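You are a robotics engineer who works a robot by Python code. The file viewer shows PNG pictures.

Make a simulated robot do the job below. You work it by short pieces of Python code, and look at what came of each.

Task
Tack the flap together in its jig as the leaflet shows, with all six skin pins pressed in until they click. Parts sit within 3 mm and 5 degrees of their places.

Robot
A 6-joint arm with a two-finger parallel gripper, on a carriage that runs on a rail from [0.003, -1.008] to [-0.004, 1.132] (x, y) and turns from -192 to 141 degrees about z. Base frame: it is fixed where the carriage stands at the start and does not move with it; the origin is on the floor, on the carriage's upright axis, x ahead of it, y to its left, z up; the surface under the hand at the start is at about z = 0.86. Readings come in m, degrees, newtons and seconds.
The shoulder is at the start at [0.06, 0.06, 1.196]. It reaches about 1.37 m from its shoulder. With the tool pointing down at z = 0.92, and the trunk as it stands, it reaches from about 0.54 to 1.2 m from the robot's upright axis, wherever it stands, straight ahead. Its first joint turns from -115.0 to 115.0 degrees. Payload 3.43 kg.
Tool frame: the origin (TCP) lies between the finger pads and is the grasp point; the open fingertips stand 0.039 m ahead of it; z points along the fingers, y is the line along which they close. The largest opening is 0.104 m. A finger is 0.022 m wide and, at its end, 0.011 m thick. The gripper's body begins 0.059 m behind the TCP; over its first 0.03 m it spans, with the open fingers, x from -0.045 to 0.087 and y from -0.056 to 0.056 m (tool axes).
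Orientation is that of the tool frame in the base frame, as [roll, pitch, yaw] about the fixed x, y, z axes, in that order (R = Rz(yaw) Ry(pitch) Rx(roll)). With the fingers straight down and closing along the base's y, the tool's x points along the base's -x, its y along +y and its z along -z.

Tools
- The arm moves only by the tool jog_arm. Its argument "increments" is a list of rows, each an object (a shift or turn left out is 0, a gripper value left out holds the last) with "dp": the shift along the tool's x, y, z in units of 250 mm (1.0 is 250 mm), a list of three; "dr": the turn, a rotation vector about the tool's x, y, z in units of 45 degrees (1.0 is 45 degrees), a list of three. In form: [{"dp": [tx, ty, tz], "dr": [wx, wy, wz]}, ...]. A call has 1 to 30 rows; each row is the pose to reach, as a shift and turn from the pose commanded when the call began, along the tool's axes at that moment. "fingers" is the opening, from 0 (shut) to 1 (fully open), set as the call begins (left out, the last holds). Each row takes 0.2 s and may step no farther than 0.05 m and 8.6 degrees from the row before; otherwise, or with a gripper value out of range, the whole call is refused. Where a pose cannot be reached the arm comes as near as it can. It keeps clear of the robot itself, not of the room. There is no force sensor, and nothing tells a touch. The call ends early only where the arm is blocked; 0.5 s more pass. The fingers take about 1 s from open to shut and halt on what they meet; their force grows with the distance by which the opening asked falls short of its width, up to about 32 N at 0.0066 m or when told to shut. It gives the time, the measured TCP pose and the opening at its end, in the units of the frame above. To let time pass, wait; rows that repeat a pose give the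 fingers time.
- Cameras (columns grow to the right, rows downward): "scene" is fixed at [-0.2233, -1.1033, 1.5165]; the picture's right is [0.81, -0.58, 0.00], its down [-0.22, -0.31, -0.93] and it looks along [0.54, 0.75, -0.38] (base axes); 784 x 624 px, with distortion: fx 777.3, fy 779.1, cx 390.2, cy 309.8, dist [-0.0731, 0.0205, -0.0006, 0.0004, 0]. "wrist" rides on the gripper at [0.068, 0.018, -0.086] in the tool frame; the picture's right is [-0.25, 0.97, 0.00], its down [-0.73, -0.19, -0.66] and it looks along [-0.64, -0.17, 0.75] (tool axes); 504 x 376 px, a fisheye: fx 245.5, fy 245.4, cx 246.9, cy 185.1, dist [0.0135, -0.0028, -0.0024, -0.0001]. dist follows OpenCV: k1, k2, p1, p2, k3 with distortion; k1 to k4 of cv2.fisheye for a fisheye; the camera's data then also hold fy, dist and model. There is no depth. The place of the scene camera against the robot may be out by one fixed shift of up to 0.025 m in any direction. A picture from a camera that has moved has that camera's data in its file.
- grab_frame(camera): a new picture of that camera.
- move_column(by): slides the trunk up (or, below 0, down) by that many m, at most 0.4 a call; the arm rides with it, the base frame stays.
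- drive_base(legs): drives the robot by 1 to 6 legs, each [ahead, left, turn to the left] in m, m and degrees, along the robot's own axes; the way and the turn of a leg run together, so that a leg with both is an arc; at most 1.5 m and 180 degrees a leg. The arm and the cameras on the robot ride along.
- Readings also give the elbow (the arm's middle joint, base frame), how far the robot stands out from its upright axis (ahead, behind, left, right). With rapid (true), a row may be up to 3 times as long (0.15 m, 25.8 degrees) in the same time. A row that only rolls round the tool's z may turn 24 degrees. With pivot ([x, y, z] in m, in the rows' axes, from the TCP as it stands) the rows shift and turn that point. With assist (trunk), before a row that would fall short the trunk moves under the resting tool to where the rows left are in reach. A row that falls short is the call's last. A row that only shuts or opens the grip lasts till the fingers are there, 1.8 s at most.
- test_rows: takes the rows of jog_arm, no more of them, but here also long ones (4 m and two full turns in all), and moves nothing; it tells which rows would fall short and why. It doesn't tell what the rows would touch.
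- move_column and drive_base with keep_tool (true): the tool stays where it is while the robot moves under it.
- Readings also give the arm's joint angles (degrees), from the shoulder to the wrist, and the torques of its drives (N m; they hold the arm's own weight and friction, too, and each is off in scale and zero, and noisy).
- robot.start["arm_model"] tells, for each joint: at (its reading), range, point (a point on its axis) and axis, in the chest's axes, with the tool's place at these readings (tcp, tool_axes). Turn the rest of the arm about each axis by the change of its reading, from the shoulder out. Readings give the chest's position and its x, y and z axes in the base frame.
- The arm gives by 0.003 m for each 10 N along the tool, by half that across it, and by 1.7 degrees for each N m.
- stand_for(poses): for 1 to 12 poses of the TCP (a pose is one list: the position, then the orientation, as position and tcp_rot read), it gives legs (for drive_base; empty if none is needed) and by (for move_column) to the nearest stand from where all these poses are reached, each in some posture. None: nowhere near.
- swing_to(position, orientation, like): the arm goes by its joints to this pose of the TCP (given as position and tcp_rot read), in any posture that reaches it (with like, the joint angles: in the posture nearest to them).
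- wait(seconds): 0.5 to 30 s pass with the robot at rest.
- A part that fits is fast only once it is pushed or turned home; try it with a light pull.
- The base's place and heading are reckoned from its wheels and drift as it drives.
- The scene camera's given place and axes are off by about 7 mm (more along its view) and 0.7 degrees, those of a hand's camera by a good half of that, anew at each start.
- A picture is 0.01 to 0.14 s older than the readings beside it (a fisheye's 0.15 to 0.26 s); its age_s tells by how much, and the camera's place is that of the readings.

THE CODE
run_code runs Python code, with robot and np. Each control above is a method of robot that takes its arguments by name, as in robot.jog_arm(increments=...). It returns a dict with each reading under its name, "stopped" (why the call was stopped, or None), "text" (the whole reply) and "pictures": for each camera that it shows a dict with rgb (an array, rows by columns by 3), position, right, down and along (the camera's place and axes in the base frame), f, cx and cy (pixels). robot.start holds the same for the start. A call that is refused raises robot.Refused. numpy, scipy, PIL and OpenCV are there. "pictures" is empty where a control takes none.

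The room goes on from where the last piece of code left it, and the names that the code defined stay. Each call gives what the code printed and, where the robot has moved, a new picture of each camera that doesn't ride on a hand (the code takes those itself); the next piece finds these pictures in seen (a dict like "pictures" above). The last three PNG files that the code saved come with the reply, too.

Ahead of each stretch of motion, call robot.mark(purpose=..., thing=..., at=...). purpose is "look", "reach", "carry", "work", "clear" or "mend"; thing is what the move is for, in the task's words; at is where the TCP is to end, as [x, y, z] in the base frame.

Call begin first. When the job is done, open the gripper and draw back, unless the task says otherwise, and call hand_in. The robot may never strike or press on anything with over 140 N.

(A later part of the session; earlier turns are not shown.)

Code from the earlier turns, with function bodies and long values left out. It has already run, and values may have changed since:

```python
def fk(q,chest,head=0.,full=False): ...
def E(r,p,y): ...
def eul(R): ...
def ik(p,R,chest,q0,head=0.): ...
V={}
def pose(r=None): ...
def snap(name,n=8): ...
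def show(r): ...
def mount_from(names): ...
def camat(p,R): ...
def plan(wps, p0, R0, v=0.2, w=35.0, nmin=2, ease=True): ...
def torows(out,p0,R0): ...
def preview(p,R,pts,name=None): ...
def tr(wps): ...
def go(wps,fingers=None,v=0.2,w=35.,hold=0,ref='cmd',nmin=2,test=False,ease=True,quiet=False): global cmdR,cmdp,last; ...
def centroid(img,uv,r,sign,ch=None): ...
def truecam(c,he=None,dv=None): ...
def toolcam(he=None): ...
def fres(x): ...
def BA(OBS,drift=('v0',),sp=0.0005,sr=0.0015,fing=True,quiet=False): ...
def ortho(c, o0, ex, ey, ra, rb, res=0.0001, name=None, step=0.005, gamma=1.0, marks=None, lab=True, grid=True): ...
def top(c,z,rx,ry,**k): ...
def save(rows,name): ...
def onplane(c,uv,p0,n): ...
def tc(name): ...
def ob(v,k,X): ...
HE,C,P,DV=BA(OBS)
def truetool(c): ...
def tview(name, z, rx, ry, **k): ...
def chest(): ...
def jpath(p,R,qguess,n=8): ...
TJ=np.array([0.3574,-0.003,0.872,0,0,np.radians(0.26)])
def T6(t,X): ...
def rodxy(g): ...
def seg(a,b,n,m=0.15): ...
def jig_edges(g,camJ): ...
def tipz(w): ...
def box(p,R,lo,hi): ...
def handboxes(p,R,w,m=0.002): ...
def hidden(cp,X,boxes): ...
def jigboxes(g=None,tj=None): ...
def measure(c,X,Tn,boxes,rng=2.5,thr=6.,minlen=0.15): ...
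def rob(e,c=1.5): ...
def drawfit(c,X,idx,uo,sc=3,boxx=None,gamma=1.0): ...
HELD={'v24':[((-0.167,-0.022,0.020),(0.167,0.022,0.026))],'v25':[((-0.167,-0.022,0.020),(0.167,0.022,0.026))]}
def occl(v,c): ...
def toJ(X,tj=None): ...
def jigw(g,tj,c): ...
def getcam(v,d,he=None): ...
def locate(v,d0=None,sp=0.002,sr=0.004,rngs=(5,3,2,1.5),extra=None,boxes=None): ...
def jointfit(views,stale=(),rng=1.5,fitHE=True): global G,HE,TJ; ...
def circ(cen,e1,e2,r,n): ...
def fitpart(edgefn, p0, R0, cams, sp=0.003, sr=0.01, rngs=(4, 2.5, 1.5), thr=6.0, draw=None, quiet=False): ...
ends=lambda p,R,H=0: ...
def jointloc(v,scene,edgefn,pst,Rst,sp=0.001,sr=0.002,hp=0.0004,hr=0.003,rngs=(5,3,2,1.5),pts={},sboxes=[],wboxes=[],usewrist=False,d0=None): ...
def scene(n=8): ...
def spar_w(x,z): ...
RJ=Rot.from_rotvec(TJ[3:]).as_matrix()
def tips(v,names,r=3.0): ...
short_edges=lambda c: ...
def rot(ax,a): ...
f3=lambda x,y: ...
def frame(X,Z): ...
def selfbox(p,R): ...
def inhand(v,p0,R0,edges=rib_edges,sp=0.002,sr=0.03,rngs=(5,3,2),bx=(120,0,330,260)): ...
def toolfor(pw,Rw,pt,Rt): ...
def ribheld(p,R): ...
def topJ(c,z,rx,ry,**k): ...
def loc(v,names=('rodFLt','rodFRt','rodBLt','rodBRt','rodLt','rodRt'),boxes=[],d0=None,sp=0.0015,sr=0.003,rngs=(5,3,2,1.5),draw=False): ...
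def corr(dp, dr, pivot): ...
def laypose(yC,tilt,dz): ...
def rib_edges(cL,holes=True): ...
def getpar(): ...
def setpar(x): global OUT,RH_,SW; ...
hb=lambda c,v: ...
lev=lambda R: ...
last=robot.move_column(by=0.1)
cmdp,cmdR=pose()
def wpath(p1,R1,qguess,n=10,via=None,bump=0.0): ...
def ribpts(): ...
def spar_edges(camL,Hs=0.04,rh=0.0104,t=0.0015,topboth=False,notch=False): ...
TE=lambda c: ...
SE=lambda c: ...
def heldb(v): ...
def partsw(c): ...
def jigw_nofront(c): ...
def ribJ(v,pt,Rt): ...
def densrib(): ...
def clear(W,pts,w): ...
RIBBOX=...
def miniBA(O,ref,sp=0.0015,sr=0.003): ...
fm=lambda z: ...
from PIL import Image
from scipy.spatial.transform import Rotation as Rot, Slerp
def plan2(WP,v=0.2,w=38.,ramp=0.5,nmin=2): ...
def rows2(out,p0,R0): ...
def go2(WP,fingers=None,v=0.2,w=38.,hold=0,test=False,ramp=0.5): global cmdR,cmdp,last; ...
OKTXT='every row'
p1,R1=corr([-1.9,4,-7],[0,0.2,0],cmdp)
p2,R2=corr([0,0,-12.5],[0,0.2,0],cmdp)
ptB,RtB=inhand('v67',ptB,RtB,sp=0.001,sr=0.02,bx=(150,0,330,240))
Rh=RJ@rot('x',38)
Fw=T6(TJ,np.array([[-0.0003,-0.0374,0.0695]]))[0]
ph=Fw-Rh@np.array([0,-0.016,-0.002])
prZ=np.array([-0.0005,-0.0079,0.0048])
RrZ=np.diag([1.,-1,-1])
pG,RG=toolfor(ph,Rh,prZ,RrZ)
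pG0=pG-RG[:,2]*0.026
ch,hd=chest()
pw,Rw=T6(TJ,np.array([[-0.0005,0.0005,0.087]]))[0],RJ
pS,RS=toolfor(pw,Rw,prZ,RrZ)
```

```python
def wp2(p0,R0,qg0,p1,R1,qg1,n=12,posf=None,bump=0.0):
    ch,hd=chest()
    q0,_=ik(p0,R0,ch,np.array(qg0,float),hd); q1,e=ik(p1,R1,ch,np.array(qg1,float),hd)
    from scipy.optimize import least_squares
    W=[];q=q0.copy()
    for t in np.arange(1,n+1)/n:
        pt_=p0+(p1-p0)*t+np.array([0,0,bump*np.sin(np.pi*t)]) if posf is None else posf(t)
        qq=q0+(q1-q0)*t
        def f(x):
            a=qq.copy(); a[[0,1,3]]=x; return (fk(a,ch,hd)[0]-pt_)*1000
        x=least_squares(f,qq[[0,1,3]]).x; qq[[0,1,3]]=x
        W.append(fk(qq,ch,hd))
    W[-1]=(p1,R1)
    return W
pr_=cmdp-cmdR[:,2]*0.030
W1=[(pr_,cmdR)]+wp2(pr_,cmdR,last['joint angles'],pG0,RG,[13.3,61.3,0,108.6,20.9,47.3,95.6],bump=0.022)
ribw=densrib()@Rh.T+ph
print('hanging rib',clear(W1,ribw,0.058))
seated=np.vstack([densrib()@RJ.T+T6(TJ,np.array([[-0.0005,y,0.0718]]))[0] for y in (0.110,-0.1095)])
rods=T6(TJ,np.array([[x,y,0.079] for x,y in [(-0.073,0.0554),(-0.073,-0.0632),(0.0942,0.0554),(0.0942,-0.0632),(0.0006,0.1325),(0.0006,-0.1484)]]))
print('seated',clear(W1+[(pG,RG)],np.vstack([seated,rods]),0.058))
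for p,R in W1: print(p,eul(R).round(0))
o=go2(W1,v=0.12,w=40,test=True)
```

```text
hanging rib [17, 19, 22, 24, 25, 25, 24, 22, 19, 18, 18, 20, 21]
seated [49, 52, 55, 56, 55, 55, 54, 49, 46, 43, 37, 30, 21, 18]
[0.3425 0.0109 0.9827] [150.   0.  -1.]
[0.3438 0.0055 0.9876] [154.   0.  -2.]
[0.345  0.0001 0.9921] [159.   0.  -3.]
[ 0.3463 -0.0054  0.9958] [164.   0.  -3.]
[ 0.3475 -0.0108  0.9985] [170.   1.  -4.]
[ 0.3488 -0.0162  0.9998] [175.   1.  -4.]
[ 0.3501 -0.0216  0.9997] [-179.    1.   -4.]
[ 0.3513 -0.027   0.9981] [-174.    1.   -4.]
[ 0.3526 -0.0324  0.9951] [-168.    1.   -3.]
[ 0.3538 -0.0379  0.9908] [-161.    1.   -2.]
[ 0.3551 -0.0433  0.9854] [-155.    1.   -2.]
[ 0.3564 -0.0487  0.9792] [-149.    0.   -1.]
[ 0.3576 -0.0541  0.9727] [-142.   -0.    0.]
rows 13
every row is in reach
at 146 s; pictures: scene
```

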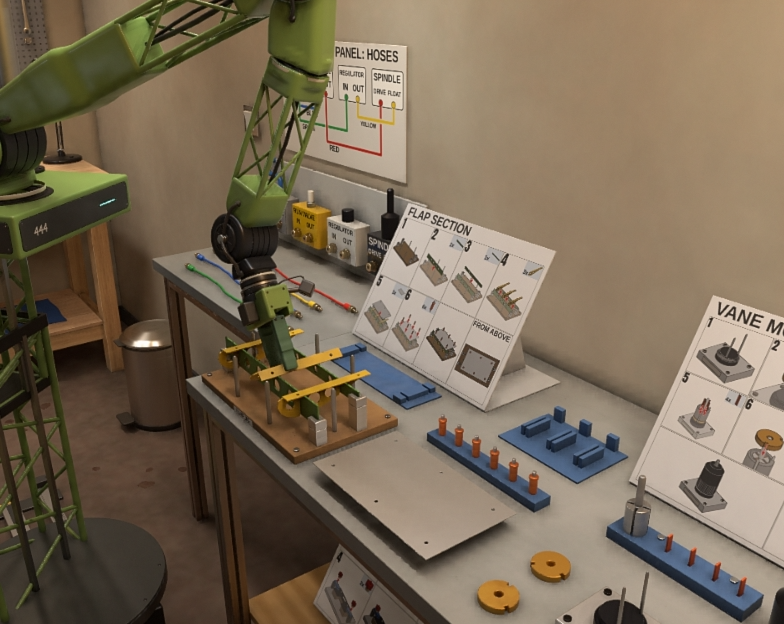

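```python
def go2(WP,fingers=None,v=0.2,w=38.,hold=0,test=False,ramp=0.5,pre=0):
    global cmdp,cmdR,last
    out=[(cmdp,cmdR)]*pre+plan2(WP,v,w,ramp); out+= [out[-1]]*hold
    if test:
        print('rows',len(out))
        sub=out if len(out)<=30 else [out[int(round(i))] for i in np.linspace(0,len(out)-1,30)]
        print(robot.test_rows(increments=rows2(sub,cmdp,cmdR))['text'][:600]); return out
    assert len(out)<=30,len(out)
    rows=rows2(out,cmdp,cmdR)
    t=robot.test_rows(increments=rows)['text']
    if not t.startswith(OKTXT): raise RuntimeError(t)
    kw={} if fingers is None else {'fingers':fingers}
    last=robot.jog_arm(increments=rows,**kw); cmdp,cmdR=out[-1]
    show(last); p,R=pose(); print('   err mm',((p-cmdp)*1000).round(1),'deg',np.degrees(Rot.from_matrix(R@cmdR.T).as_rotvec()).round(1))
    if last['stopped']: print('!! STOPPED',last['text'][:500]); raise RuntimeError('stopped')
    return last
robot.mark(purpose="clear",thing="third rib",at=pr_.round(4).tolist())
r=go2([(pr_,cmdR)],fingers=0.56,v=0.06,pre=3,hold=2)
v=snap('v68')
d=loc('v68',boxes=RIBBOX+[box(ph,Rh,np.array([-0.081,-0.019,-0.047]),np.array([0.092,0.004,0.003]))] if False else RIBBOX+[(ph,Rh,np.array([-0.081,-0.019,-0.047]),np.array([0.092,0.004,0.003]))],d0=DV['v67'],sp=0.003,sr=0.008)
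tp,tR=truetool(C['v68'])
pt,Rt=inhand('v68',tR.T@(ph-tp),tR.T@Rh,sp=0.003,sr=0.08,bx=(120,0,330,240))
ribJ('v68',pt,Rt)
Image.fromarray(V['v68']['rgb']).resize((1512,1128),Image.LANCZOS).save('a.png')
```

```text
t 148.5 p [0.3454, 0.0098, 0.9848] rot [149.8, -0.1, -0.3] w 0.0585 q [-0.6, 58.7, 0.0, 143.1, 25.0, -48.9, 108.5] tau [0.29, -55.47, 0.07, 3.22, 0.28, -0.61, -0.02] chest [-0.0014, 0.5422, 1.2963] stop None
   err mm [ 2.9 -1.1  2.1] deg [ 0.2 -0.1  0.3]
v68 n 240 inl 163 tips 2 d [-0.79 -0.64  3.39] [ 0.48 -0.89 -0.02] sd [0.19 0.14 0.14] [0.04 0.08 0.02]
fit n [184] inl [160] med [0.2] d [ 0.16  0.58 -1.3 ] [ 0.2   0.97 -0.69] sd [0.09 0.04 0.22] [0.18 0.18 0.04]
origin [-0.2, -25.9, 82.3] slot ends [[-38.7, -18.0, 71.0], [38.3, -16.5, 71.7]] mouths [[-38.9, 0.6, 47.4], [38.2, -8.2, 61.1]] F [[-38.3, -37.9, 70.5], [38.6, -36.5, 71.2]] rot [38.18 -0.5   1.08]
at 149 s; pictures: scene, a.png
```

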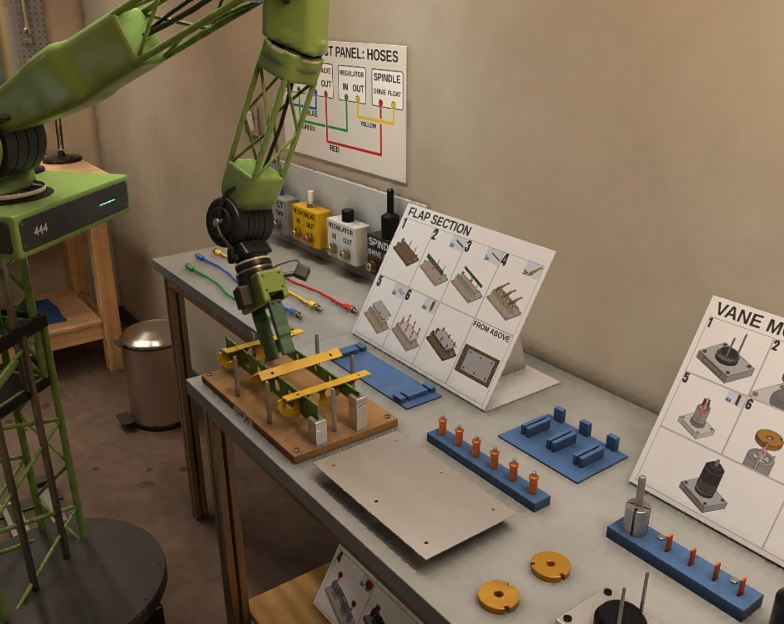

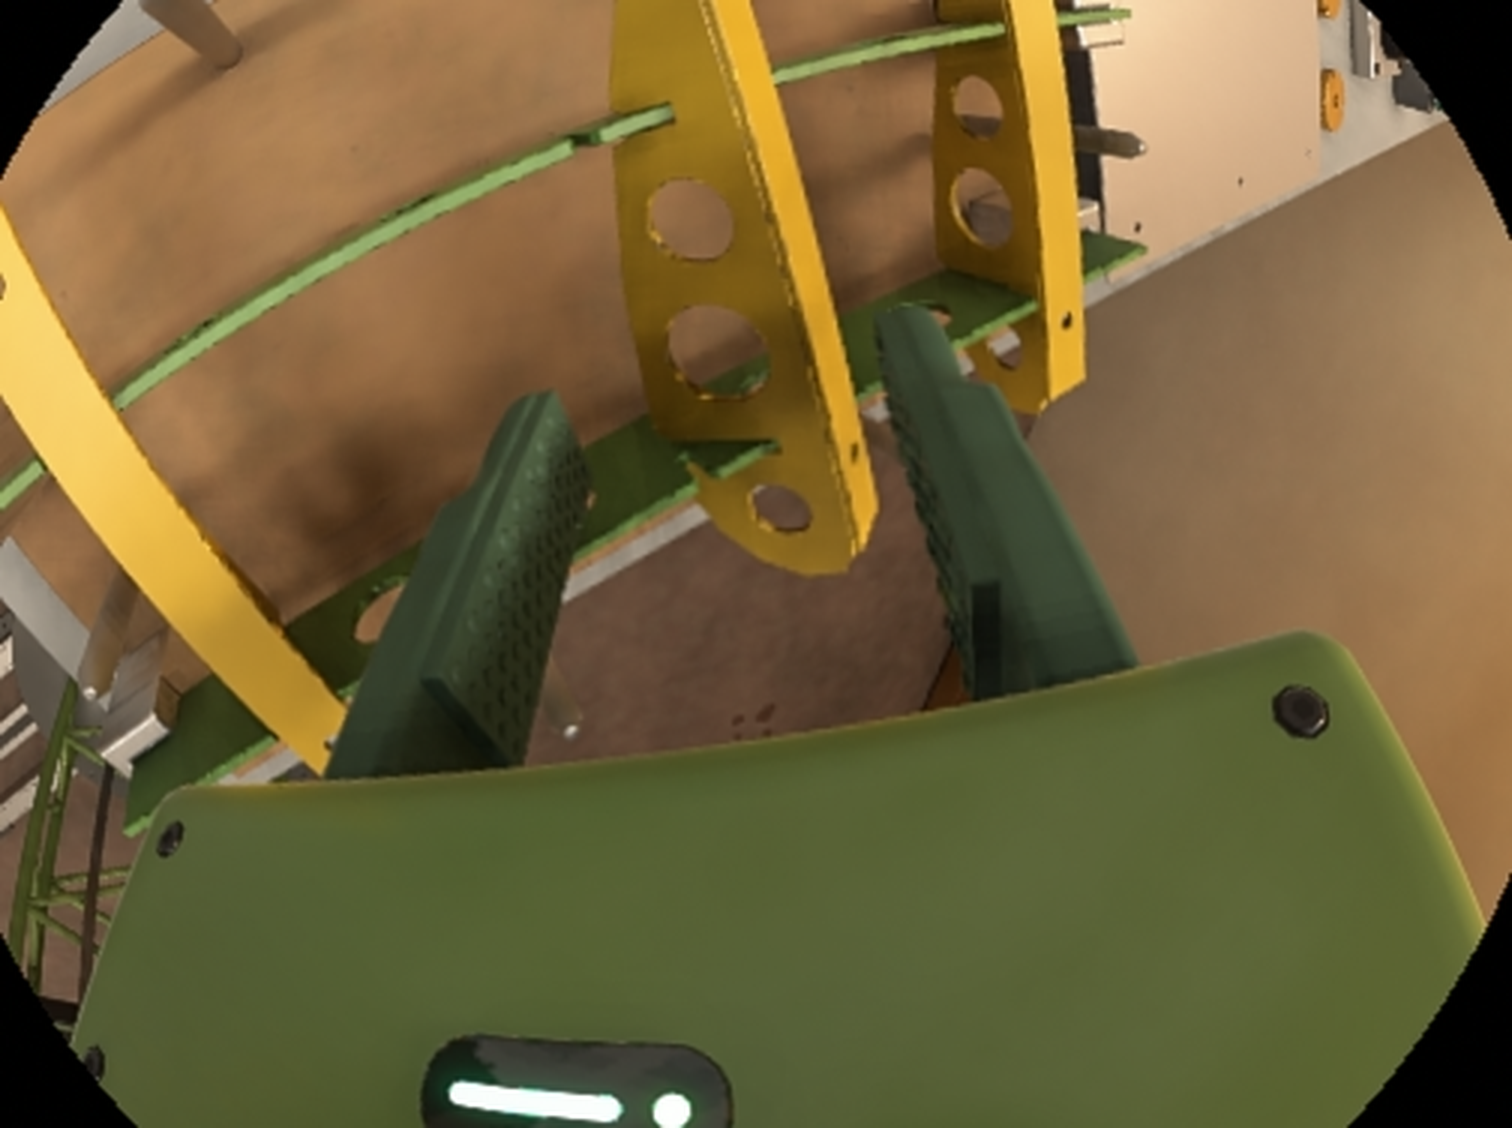

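```python
ph=ph+np.array([0,0,0.0008]); Rh=RJ@rot('z',0.8)@rot('x',38)
pG,RG=toolfor(ph,Rh,prZ,RrZ); pG0=pG-RG[:,2]*0.028
W1=wp2(cmdp,cmdR,last['joint angles'],pG0,RG,[13.3,61.3,0,108.6,20.9,47.3,95.6],bump=0.022)
ribw=densrib()@Rh.T+ph
cl=clear(W1,ribw,0.032); print(cl)
assert min(cl)>=6
robot.mark(purpose="reach",thing="third rib's flange",at=pG.round(4).tolist())
r=go2(W1,fingers=0.31,v=0.12,w=40,hold=2)
v=snap('v69')
hangb=[(ph,Rh,np.array([-0.081,-0.019,-0.047]),np.array([0.092,0.004,0.003]))]
d=loc('v69',boxes=RIBBOX+hangb,d0=np.zeros(6),sp=0.003,sr=0.008)
tp,tR=truetool(C['v69'])
print('predicted in tool',tR.T@(ph-tp),eul(tR.T@Rh))
pt,Rt=inhand('v69',tR.T@(ph-tp),tR.T@Rh,sp=0.002,sr=0.03,bx=(120,0,330,240))
print(pt,eul(Rt)); ribJ('v69',pt,Rt)
Image.fromarray(V['v69']['rgb']).resize((1512,1128),Image.LANCZOS).save('a.png')
```

```text
[18, 19, 21, 22, 22, 22, 20, 19, 16, 13, 12, 10]
t 151.4 p [0.357, -0.0554, 0.9766] rot [-141.9, -0.4, 0.9] w 0.0322 q [13.2, 60.9, 0.0, 108.6, 20.6, 47.7, 95.3] tau [0.5, -63.54, 0.18, -4.37, 0.07, 0.72, -0.03] chest [-0.0014, 0.5423, 1.2963] stop None
   err mm [-1.  -0.1  1.5] deg [ 0.1 -0.3 -0.2]
v69 n 268 inl 206 tips 1 d [-0.32 -3.45  0.67] [ 0.53 -0.79 -0.04] sd [0.1  0.14 0.17] [0.04 0.06 0.02]
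predicted in tool [-0.0025 -0.0082  0.0376] [179.4535  -1.0113   0.3669]
fit n [103] inl [92] med [0.14] d [ 0.5   0.49 -0.44] [-0.2  -0.3  -0.63] sd [0.13 0.06 0.29] [0.46 0.3  0.06]
[-0.002  -0.0077  0.0371] [179.2577  -1.3097  -0.2622]
origin [0.2, -26.7, 81.8] slot ends [[-38.5, -19.1, 70.6], [38.5, -17.1, 70.8]] mouths [[-38.9, -0.7, 46.9], [38.3, -8.8, 60.2]] F [[-38.0, -39.1, 70.3], [39.0, -37.1, 70.5]] rot [37.79 -0.16  1.48]
at 151 s; pictures: scene, a.png
```

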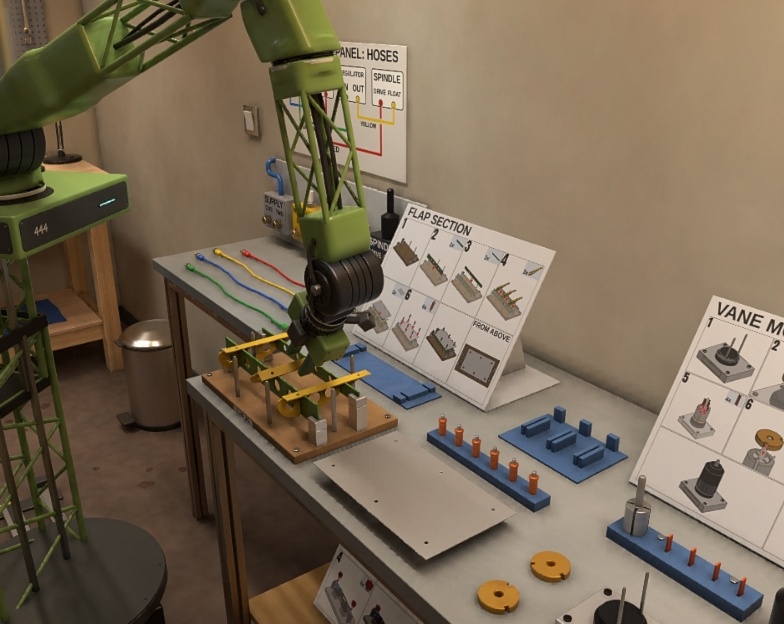

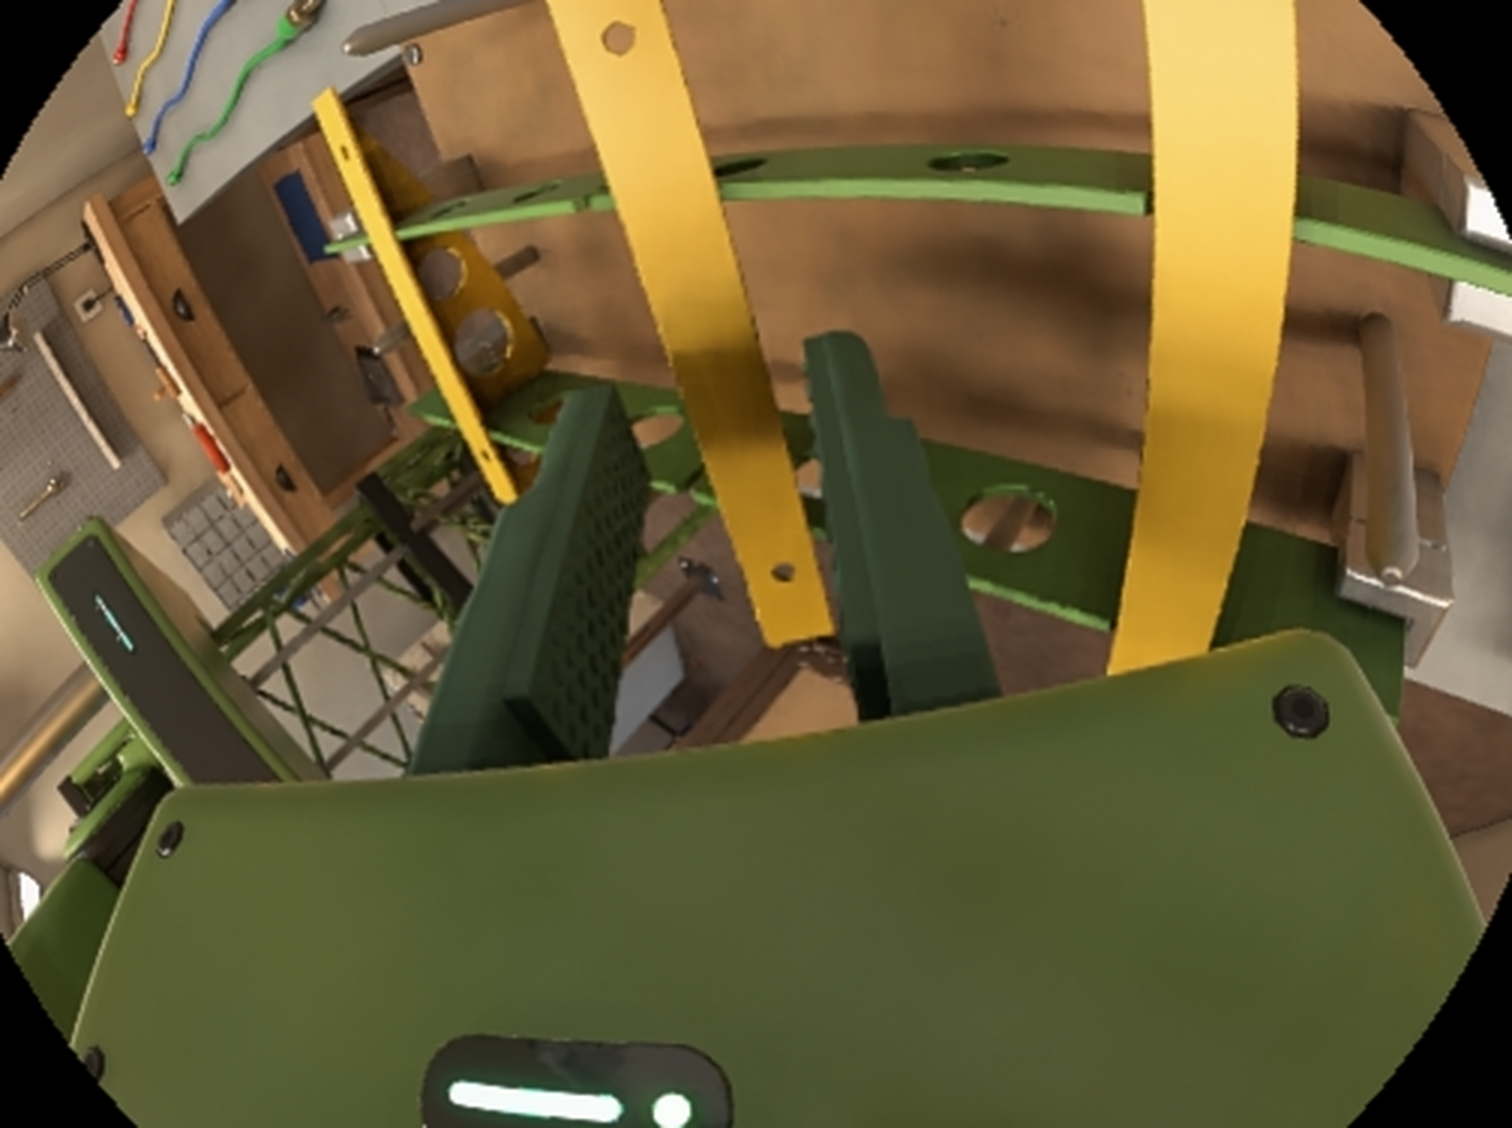

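```python
Rn=cmdR@Rt@RrZ.T
pn=cmdp+cmdR@pt-Rn@prZ
print(pn,eul(Rn))
r=go2([(pn,Rn)],v=0.06)
r=go2([(cmdp,cmdR)],fingers=0.0,hold=3)
v=snap('v70')
pt,Rt=inhand('v70',prZ,RrZ,sp=0.002,sr=0.03,bx=(120,0,330,260))
print(pt,eul(Rt))
HELD['v70']=ribheld(pt,Rt)
d=loc('v70',boxes=RIBBOX,d0=DV['v69'],sp=0.003,sr=0.008); ribJ('v70',pt,Rt)
Image.fromarray(V['v70']['rgb']).resize((1512,1128),Image.LANCZOS).save('a.png')
```

```text
[ 0.3563 -0.0356  0.9496] [-142.7272    0.7226    2.0731]
t 152.9 p [0.3558, -0.0345, 0.9517] rot [-142.4, 0.7, 1.7] w 0.0322 q [12.3, 62.5, 0.0, 110.4, 20.5, 44.2, 95.1] tau [-1.3, -64.47, 0.3, -3.19, 0.15, 0.78, -0.04] chest [-0.0016, 0.542, 1.2963] stop None
   err mm [-0.5  1.1  2.1] deg [ 0.3 -0.  -0.4]
t 154.5 p [0.3561, -0.0343, 0.9518] rot [-142.4, 0.7, 1.7] w 0.0174 q [12.3, 62.5, 0.0, 110.4, 20.5, 44.2, 95.1] tau [0.62, -63.99, 0.42, -3.56, 0.03, 0.72, -0.04] chest [-0.0014, 0.5422, 1.2963] stop None
   err mm [-0.2  1.3  2.2] deg [ 0.3 -0.  -0.4]
fit n [66] inl [59] med [0.15] d [ 0.25 -0.61  0.32] [-5.23  0.16 -0.08] sd [0.1  0.07 0.23] [0.27 0.27 0.09]
[-0.0002 -0.0085  0.0051] [174.7684   0.1523  -0.0916]
v70 n 221 inl 190 tips 1 d [ 0.76 -2.54  1.83] [ 0.38 -0.71 -0.12] sd [0.06 0.11 0.14] [0.04 0.05 0.02]
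origin [-0.1, -25.4, 81.8] slot ends [[-38.7, -18.8, 69.9], [38.2, -16.8, 70.1]] mouths [[-39.1, -2.6, 44.7], [38.1, -9.5, 58.7]] F [[-38.2, -38.7, 71.4], [38.8, -36.8, 71.5]] rot [32.7  -0.14  1.47]
at 155 s; pictures: scene, a.png
```

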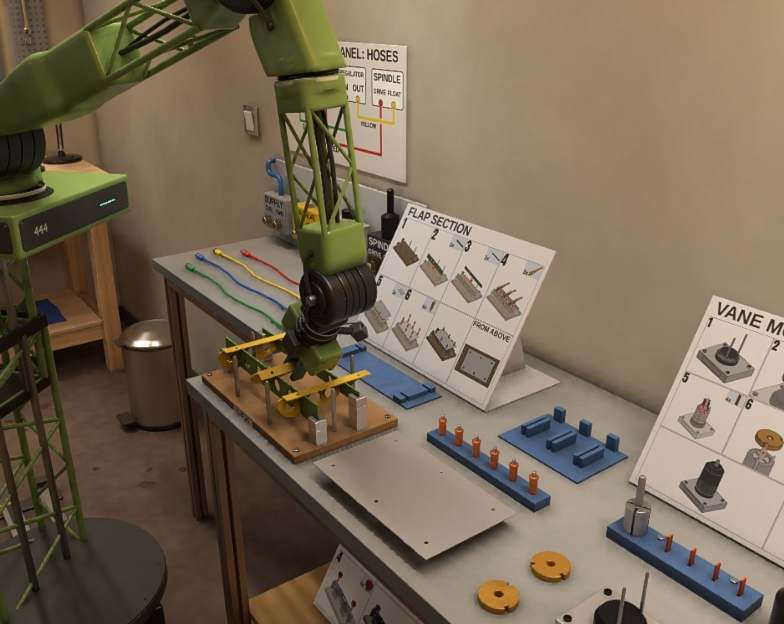

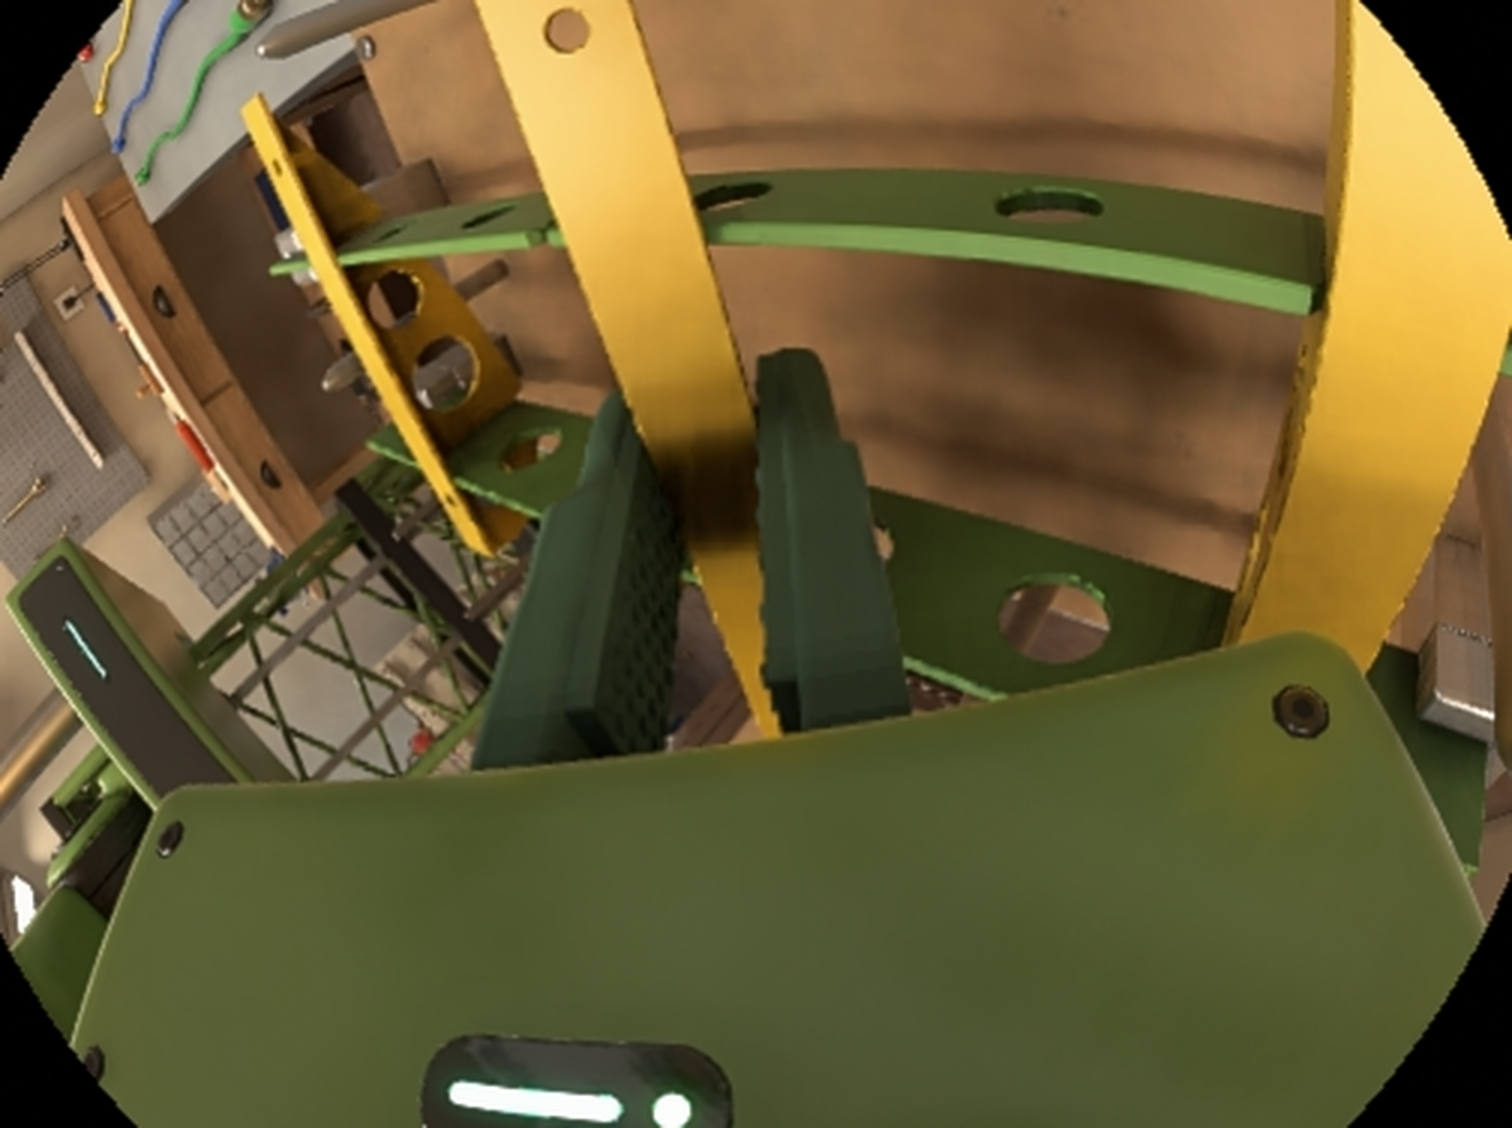

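```python
ptC=np.array([-0.0002,-0.0082,0.0050]); RtC=RrZ.copy()
tp,tR=truetool(C['v70'])
print('true-cmd',(tp-cmdp)*1000,np.degrees(Rot.from_matrix(tR@cmdR.T).as_rotvec()))
dP=tp-cmdp; dR=tR@cmdR.T
pw=T6(TJ,np.array([[-0.0005,0.0005,0.0885]]))[0]
pS,RS=toolfor(pw,RJ,ptC,RtC); pS=pS-dP; RS=dR.T@RS
se=np.array([0,0,-0.014]); set_=ptC+RtC@se      # slot end in tool frame
s0=cmdp+cmdR@set_; s1=pS+RS@set_
ch,hd=chest()
q0,_=ik(cmdp,cmdR,ch,np.array(last['joint angles']),hd); q1,e=ik(pS,RS,ch,np.array([6.2,56.2,0,129.6,-1.2,-5.9,123.4]),hd); print(q0,q1,e)
sl=Slerp([0,1],Rot.from_matrix(np.array([cmdR,RS])))
W2=[];q=q0
for t in np.arange(1,11)/10:
    R=sl(t).as_matrix(); s=s0+(s1-s0)*np.array([t,t,min(1,t*2.5)]); p=s-R@set_
    W2.append((p,R)); q,e=ik(p,R,ch,q,hd); print(p,eul(R).round(1),q,e)
```

```text
true-cmd [ 1.5365 -2.4957  3.3512] [ 0.6944 -0.8116 -0.3284]
[ 12.2  62.7   0.  110.2  20.3  43.8  95.2] [  5.8  56.4   0.  130.    8.   -6.7 114.2] 0.0
[ 0.3562 -0.0331  0.9518] [-146.5    0.8    1.9] [ 11.8  61.6   0.  112.2  20.6  39.2  95.3] 0.0
[ 0.3561 -0.0306  0.9539] [-150.3    0.8    1.8] [ 11.3  60.6   0.  114.3  21.   34.4  95.3] 0.0
[ 0.356 -0.028  0.956] [-154.1    0.8    1.6] [ 10.8  59.7   0.  116.3  21.5  29.6  95.2] 0.0
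[ 0.3559 -0.0253  0.958 ] [-157.9    0.8    1.5] [ 10.2  58.8   0.  118.4  22.3  24.7  95. ] 0.0
[ 0.3558 -0.0226  0.9589] [-161.7    0.8    1.3] [  9.6  58.1   0.  120.4  23.4  19.7  94.5] 0.0
[ 0.3557 -0.0198  0.9598] [-165.5    0.8    1.2] [  8.9  57.6   0.  122.3  25.2  14.6  93.4] 0.0
[ 0.3557 -0.0169  0.9606] [-169.3    0.8    1. ] [  8.2  57.1   0.  124.3  28.6   9.5  90.7] 0.0
[ 0.3556 -0.014   0.9613] [-173.1    0.8    0.9] [  7.5  56.7   0.  126.2  39.7   4.4  80.5] 0.0
[ 0.3555 -0.0111  0.962 ] [-176.9    0.7    0.7] [  6.7  56.5   0.  128.1 147.9   1.9 -26.8] 0.0
[ 0.3554 -0.0081  0.9625] [179.3   0.7   0.6] [  6.7  56.3   0.  129.3 164.    5.  -42.8] 0.0134
at 155 s; pictures: none, as the robot has not moved
```

```python
from scipy.optimize import least_squares
qa=np.array([9.6,58.1,0,120.4,22.0,19.7,95.9])
W2=W2[:4]
for t in np.arange(0,6)/5:
    tt=0.5+0.5*t
    s=s0+(s1-s0)*np.array([tt,tt,1])
    qq=qa+(q1-qa)*t; qq[4]=qa[4]+(q1[4]-qa[4])*t**1.5; qq[6]=(qa[4]+qa[6])+((q1[4]+q1[6])-(qa[4]+qa[6]))*t-qq[4]
    def f(x):
        a=qq.copy(); a[[0,1,3]]=x; p,R=fk(a,ch,hd); return (p+R@set_-s)*1000
    qq[[0,1,3]]=least_squares(f,qq[[0,1,3]]).x
    W2.append(fk(qq,ch,hd)); print(qq.round(1),eul(W2[-1][1]).round(1))
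W2[-1]=(pS,RS)
o=go2(W2,v=0.05,w=24,test=True)
```

```text
[  9.4  58.1   0.  120.3  22.   19.7  95.9] [-161.8    1.2    1.6]
[  8.5  57.5   0.  122.2  20.7  14.4  98. ] [-165.9    1.9    1.6]
[  7.6  57.1   0.  124.2  18.5   9.1 101.2] [-170.     2.4    1.6]
[  6.8  56.7   0.  126.1  15.5   3.9 105. ] [-173.8    2.4    1.4]
[  6.2  56.5   0.  128.1  12.   -1.4 109.4] [-177.4    1.9    1.1]
[  5.8  56.4   0.  130.    8.   -6.7 114.2] [179.3   0.7   0.6]
rows 11
every row is in reach
at 155 s; pictures: scene
```

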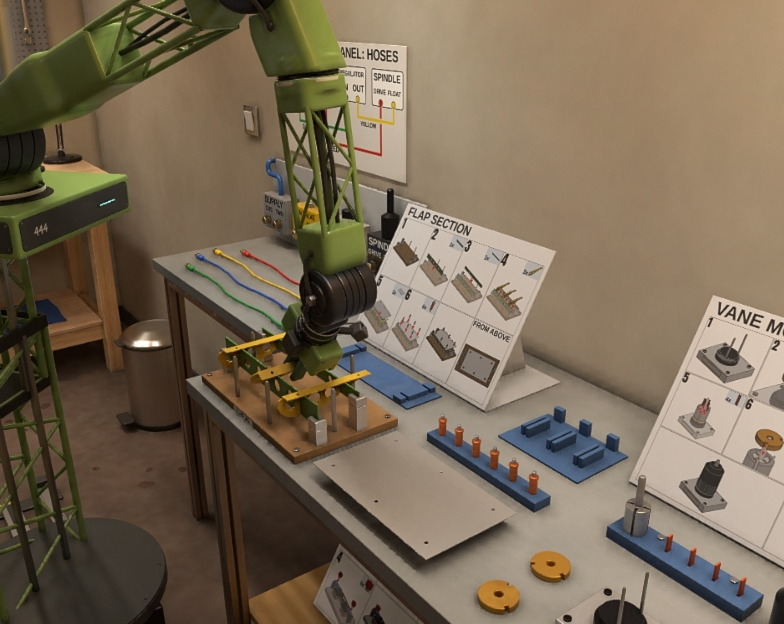

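```python
robot.mark(purpose="carry",thing="third rib",at=(pS-[0,0,0.017]).round(4).tolist())
r=go2(W2,v=0.05,w=24,hold=3)
v=snap('v71')
pt,Rt=inhand('v71',ptC,RtC,sp=0.001,sr=0.006,bx=(120,0,330,260))
print(pt,eul(Rt))
HELD['v71']=ribheld(pt,Rt)
d=loc('v71',boxes=RIBBOX,d0=DV['v70'],sp=0.003,sr=0.008); ribJ('v71',pt,Rt)
Image.fromarray(V['v71']['rgb']).resize((1512,1128),Image.LANCZOS).save('a.png')
```

```text
t 157.4 p [0.3548, -0.008, 0.9641] rot [179.3, 0.4, 0.7] w 0.0174 q [5.9, 56.1, 0.0, 130.1, 7.1, -6.6, 115.0] tau [0.29, -58.44, 0.59, -0.95, 0.12, -0.02, -0.07] chest [-0.0014, 0.5421, 1.2963] stop None
   err mm [-0.6  0.1  1.6] deg [-0.  -0.3  0.1]
fit n [61] inl [50] med [0.19] d [ 0.09  0.29 -1.06] [-0.57 -0.55 -0.42] sd [0.1  0.07 0.23] [0.25 0.2  0.06]
[-0.0001 -0.0079  0.0039] [179.436   -0.5512  -0.4169]
v71 n 361 inl 279 tips 3 d [-1.59 -2.37  3.31] [ 0.73 -1.03 -0.12] sd [0.11 0.13 0.12] [0.03 0.05 0.02]
origin [-0.6, 0.9, 90.5] slot ends [[-39.1, 0.2, 76.6], [37.9, 1.2, 76.3]] mouths [[-39.2, -0.1, 46.6], [37.8, 1.1, 62.8]] F [[-38.9, -15.6, 88.8], [38.1, -14.7, 88.5]] rot [-0.64  0.2   0.71]
at 157 s; pictures: scene, a.png
```

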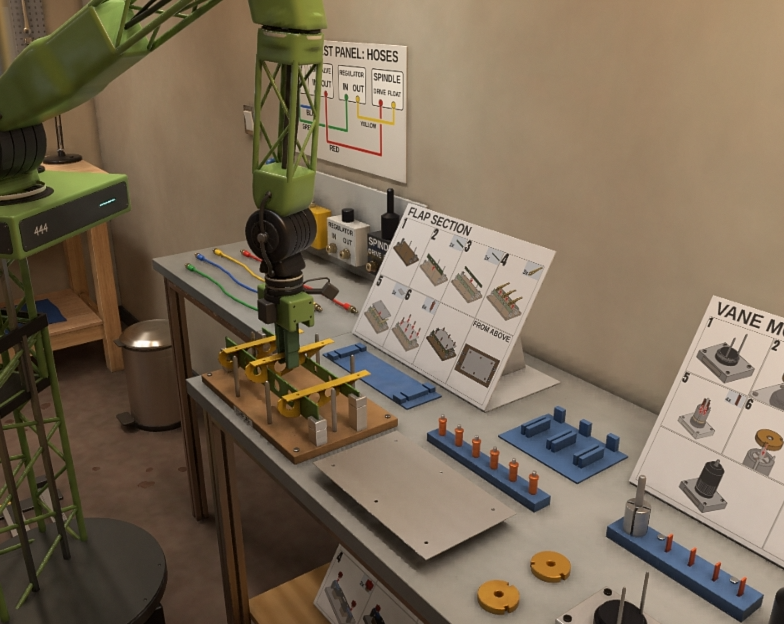

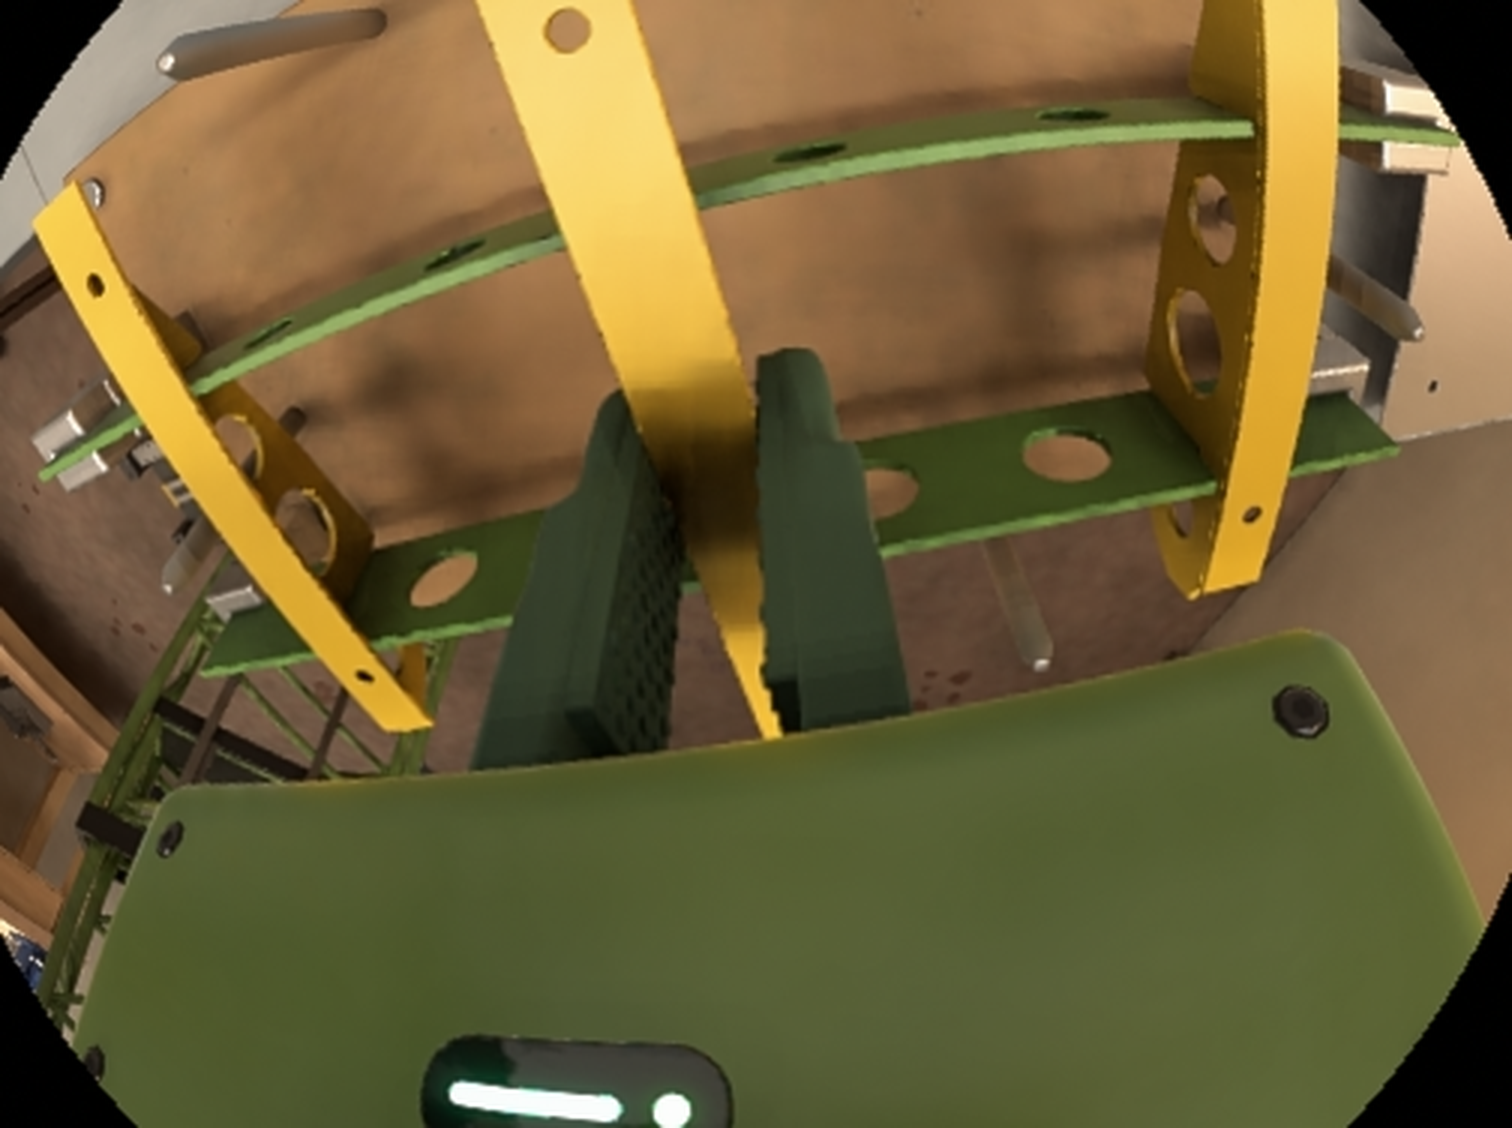

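```python
robot.mark(purpose="work",thing="third rib",at=(cmdp-[0,0,0.019]).round(4).tolist())
p1,R1=corr([0,-0.2,-5],[0,0,-0.7],cmdp)
p2,R2=corr([0,-0.2,-21],[0,0,-0.7],cmdp)
r=go2([(p1,R1),(p2,R2)],v=0.025,hold=3)
v=snap('v72')
pt,Rt=inhand('v72',pt,Rt,sp=0.001,sr=0.006,bx=(120,0,330,260))
print(pt,eul(Rt))
HELD['v72']=ribheld(pt,Rt)
d=loc('v72',boxes=RIBBOX,d0=DV['v71'],sp=0.003,sr=0.008); ribJ('v72',pt,Rt)
Image.fromarray(V['v72']['rgb']).resize((1512,1128),Image.LANCZOS).save('a.png')
```

```text
t 159.5 p [0.356, -0.008, 0.9477] rot [179.3, 0.6, -0.2] w 0.0174 q [5.8, 57.8, 0.0, 129.6, 6.5, -7.6, 116.5] tau [-1.46, -53.06, 0.24, 1.25, 0.0, 0.43, 0.02] chest [-0.0016, 0.5423, 1.2963] stop None
   err mm [0.5 0.3 6.2] deg [-0.  -0.1 -0.1]
fit n [61] inl [52] med [0.19] d [-0.01  0.22 -0.82] [-0.09 -0.9  -0.21] sd [0.1  0.07 0.22] [0.31 0.2  0.06]
[-0.0001 -0.0077  0.0031] [179.3542  -1.4532  -0.6249]
v72 n 324 inl 258 tips 0 d [-1.43 -1.93  3.83] [ 0.56 -1.29 -0.12] sd [0.08 0.12 0.12] [0.03 0.05 0.02]
origin [0.2, 0.6, 73.9] slot ends [[-38.5, 0.4, 60.5], [38.4, 0.4, 59.4]] mouths [[-39.0, 0.0, 30.5], [38.2, 0.2, 45.9]] F [[-38.4, -15.5, 72.7], [38.6, -15.4, 71.6]] rot [-0.73  0.85  0.01]
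at 160 s; pictures: scene, a.png
```

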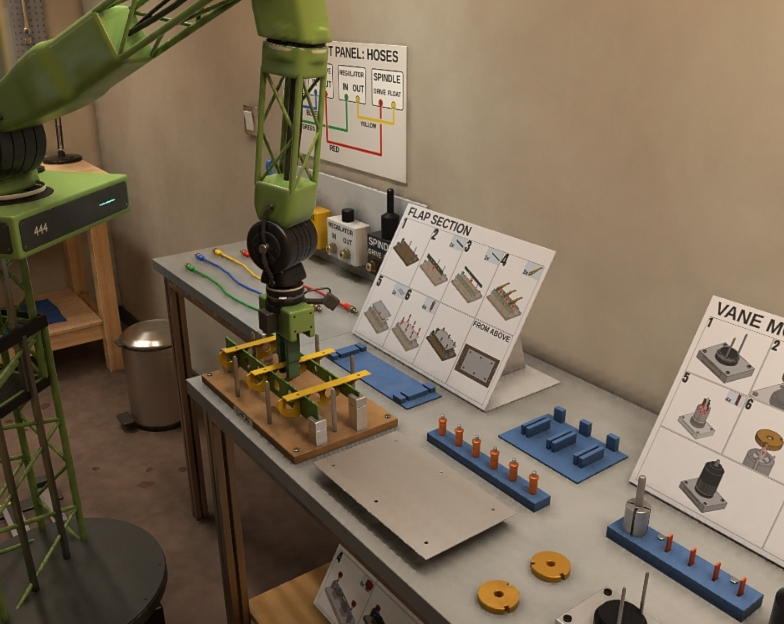

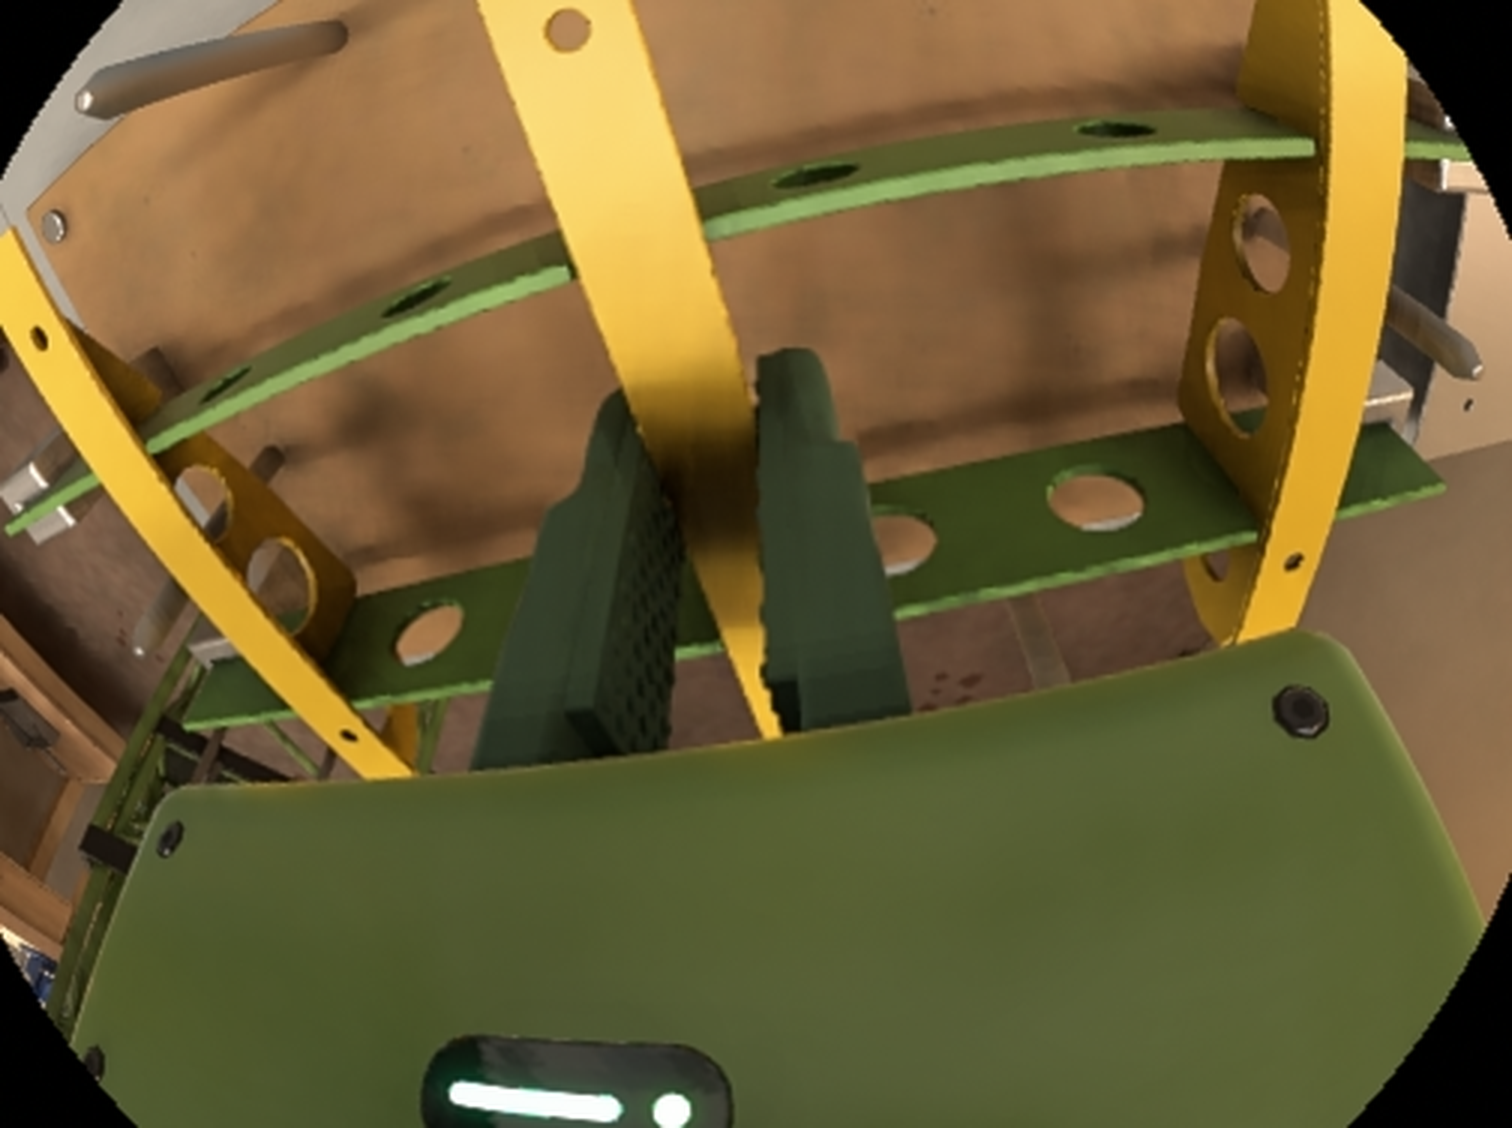

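```python
pu=cmdp+np.array([0,0,0.062])
robot.mark(purpose="clear",thing="third rib",at=pu.round(4).tolist())
r=go2([(cmdp+[0,0,0.012],cmdR),(pu,cmdR)],fingers=0.25,v=0.09,pre=3,hold=2)
v=snap('v73')
d=loc('v73',boxes=RIBBOX+[(T6(TJ,np.array([[-0.0005,0.0005,0.0718]]))[0],RJ,np.array([-0.081,-0.019,-0.047]),np.array([0.092,0.004,0.003]))],d0=DV['v72'],sp=0.003,sr=0.008)
tp,tR=truetool(C['v73'])
for y in (0.110,0.0005,-0.1095):
    pw=T6(TJ,np.array([[-0.0005,y,0.0718]]))[0]
    try:
        pt,Rt=inhand('v73',tR.T@(pw-tp),tR.T@RJ,sp=0.002,sr=0.006,bx=(0,0,504,280))
        ribJ('v73',pt,Rt)
    except Exception as e: print(e)
Image.fromarray(V['v73']['rgb']).resize((1512,1128),Image.LANCZOS).save('a.png')
```

```text
t 162.1 p [0.3554, -0.0068, 1.0053] rot [179.3, 0.6, -0.2] w 0.026 q [5.9, 52.2, 0.0, 130.9, 14.3, -3.4, 108.6] tau [0.67, -56.04, 0.31, -1.81, 0.03, -0.02, -0.06] chest [-0.0013, 0.5421, 1.2963] stop None
   err mm [-0.1  1.5  1.8] deg [-0.  -0.1 -0.1]
v73 n 357 inl 264 tips 3 d [-3.   -1.81  4.31] [ 0.52 -1.13 -0.04] sd [0.18 0.22 0.15] [0.05 0.07 0.02]
fit n [187] inl [152] med [0.33] d [ 0.57 -2.08  1.03] [-1.11 -0.27 -0.74] sd [0.1  0.21 0.25] [0.15 0.2  0.17]
origin [0.1, 112.1, 70.8] slot ends [[-38.5, 111.3, 57.0], [38.5, 112.3, 56.6]] mouths [[-38.6, 110.7, 27.0], [38.5, 112.0, 43.1]] F [[-38.2, 95.6, 69.3], [38.8, 96.5, 68.9]] rot [-1.11  0.29  0.73]
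fit n [82] inl [80] med [0.16] d [ 0.77  0.19 -0.51] [-0.27  0.12  0.26] sd [0.15 0.06 0.33] [0.3  0.27 0.06]
origin [0.3, 0.3, 72.3] slot ends [[-38.2, 0.4, 58.2], [38.8, 0.1, 58.4]] mouths [[-38.1, 0.3, 28.2], [38.8, 0.0, 44.9]] F [[-38.3, -15.5, 70.3], [38.7, -15.9, 70.5]] rot [-0.27 -0.12 -0.26]
fit n [176] inl [159] med [0.15] d [ 0.57  0.36 -0.46] [-0.01  0.61  0.22] sd [0.13 0.18 0.31] [0.14 0.21 0.11]
origin [0.1, -109.9, 72.3] slot ends [[-38.3, -109.7, 57.9], [38.7, -110.0, 58.7]] mouths [[-38.0, -109.7, 27.9], [38.9, -110.0, 45.2]] F [[-38.5, -125.7, 69.9], [38.5, -126.0, 70.7]] rot [-0.01 -0.61 -0.21]
at 162 s; pictures: scene, a.png
```

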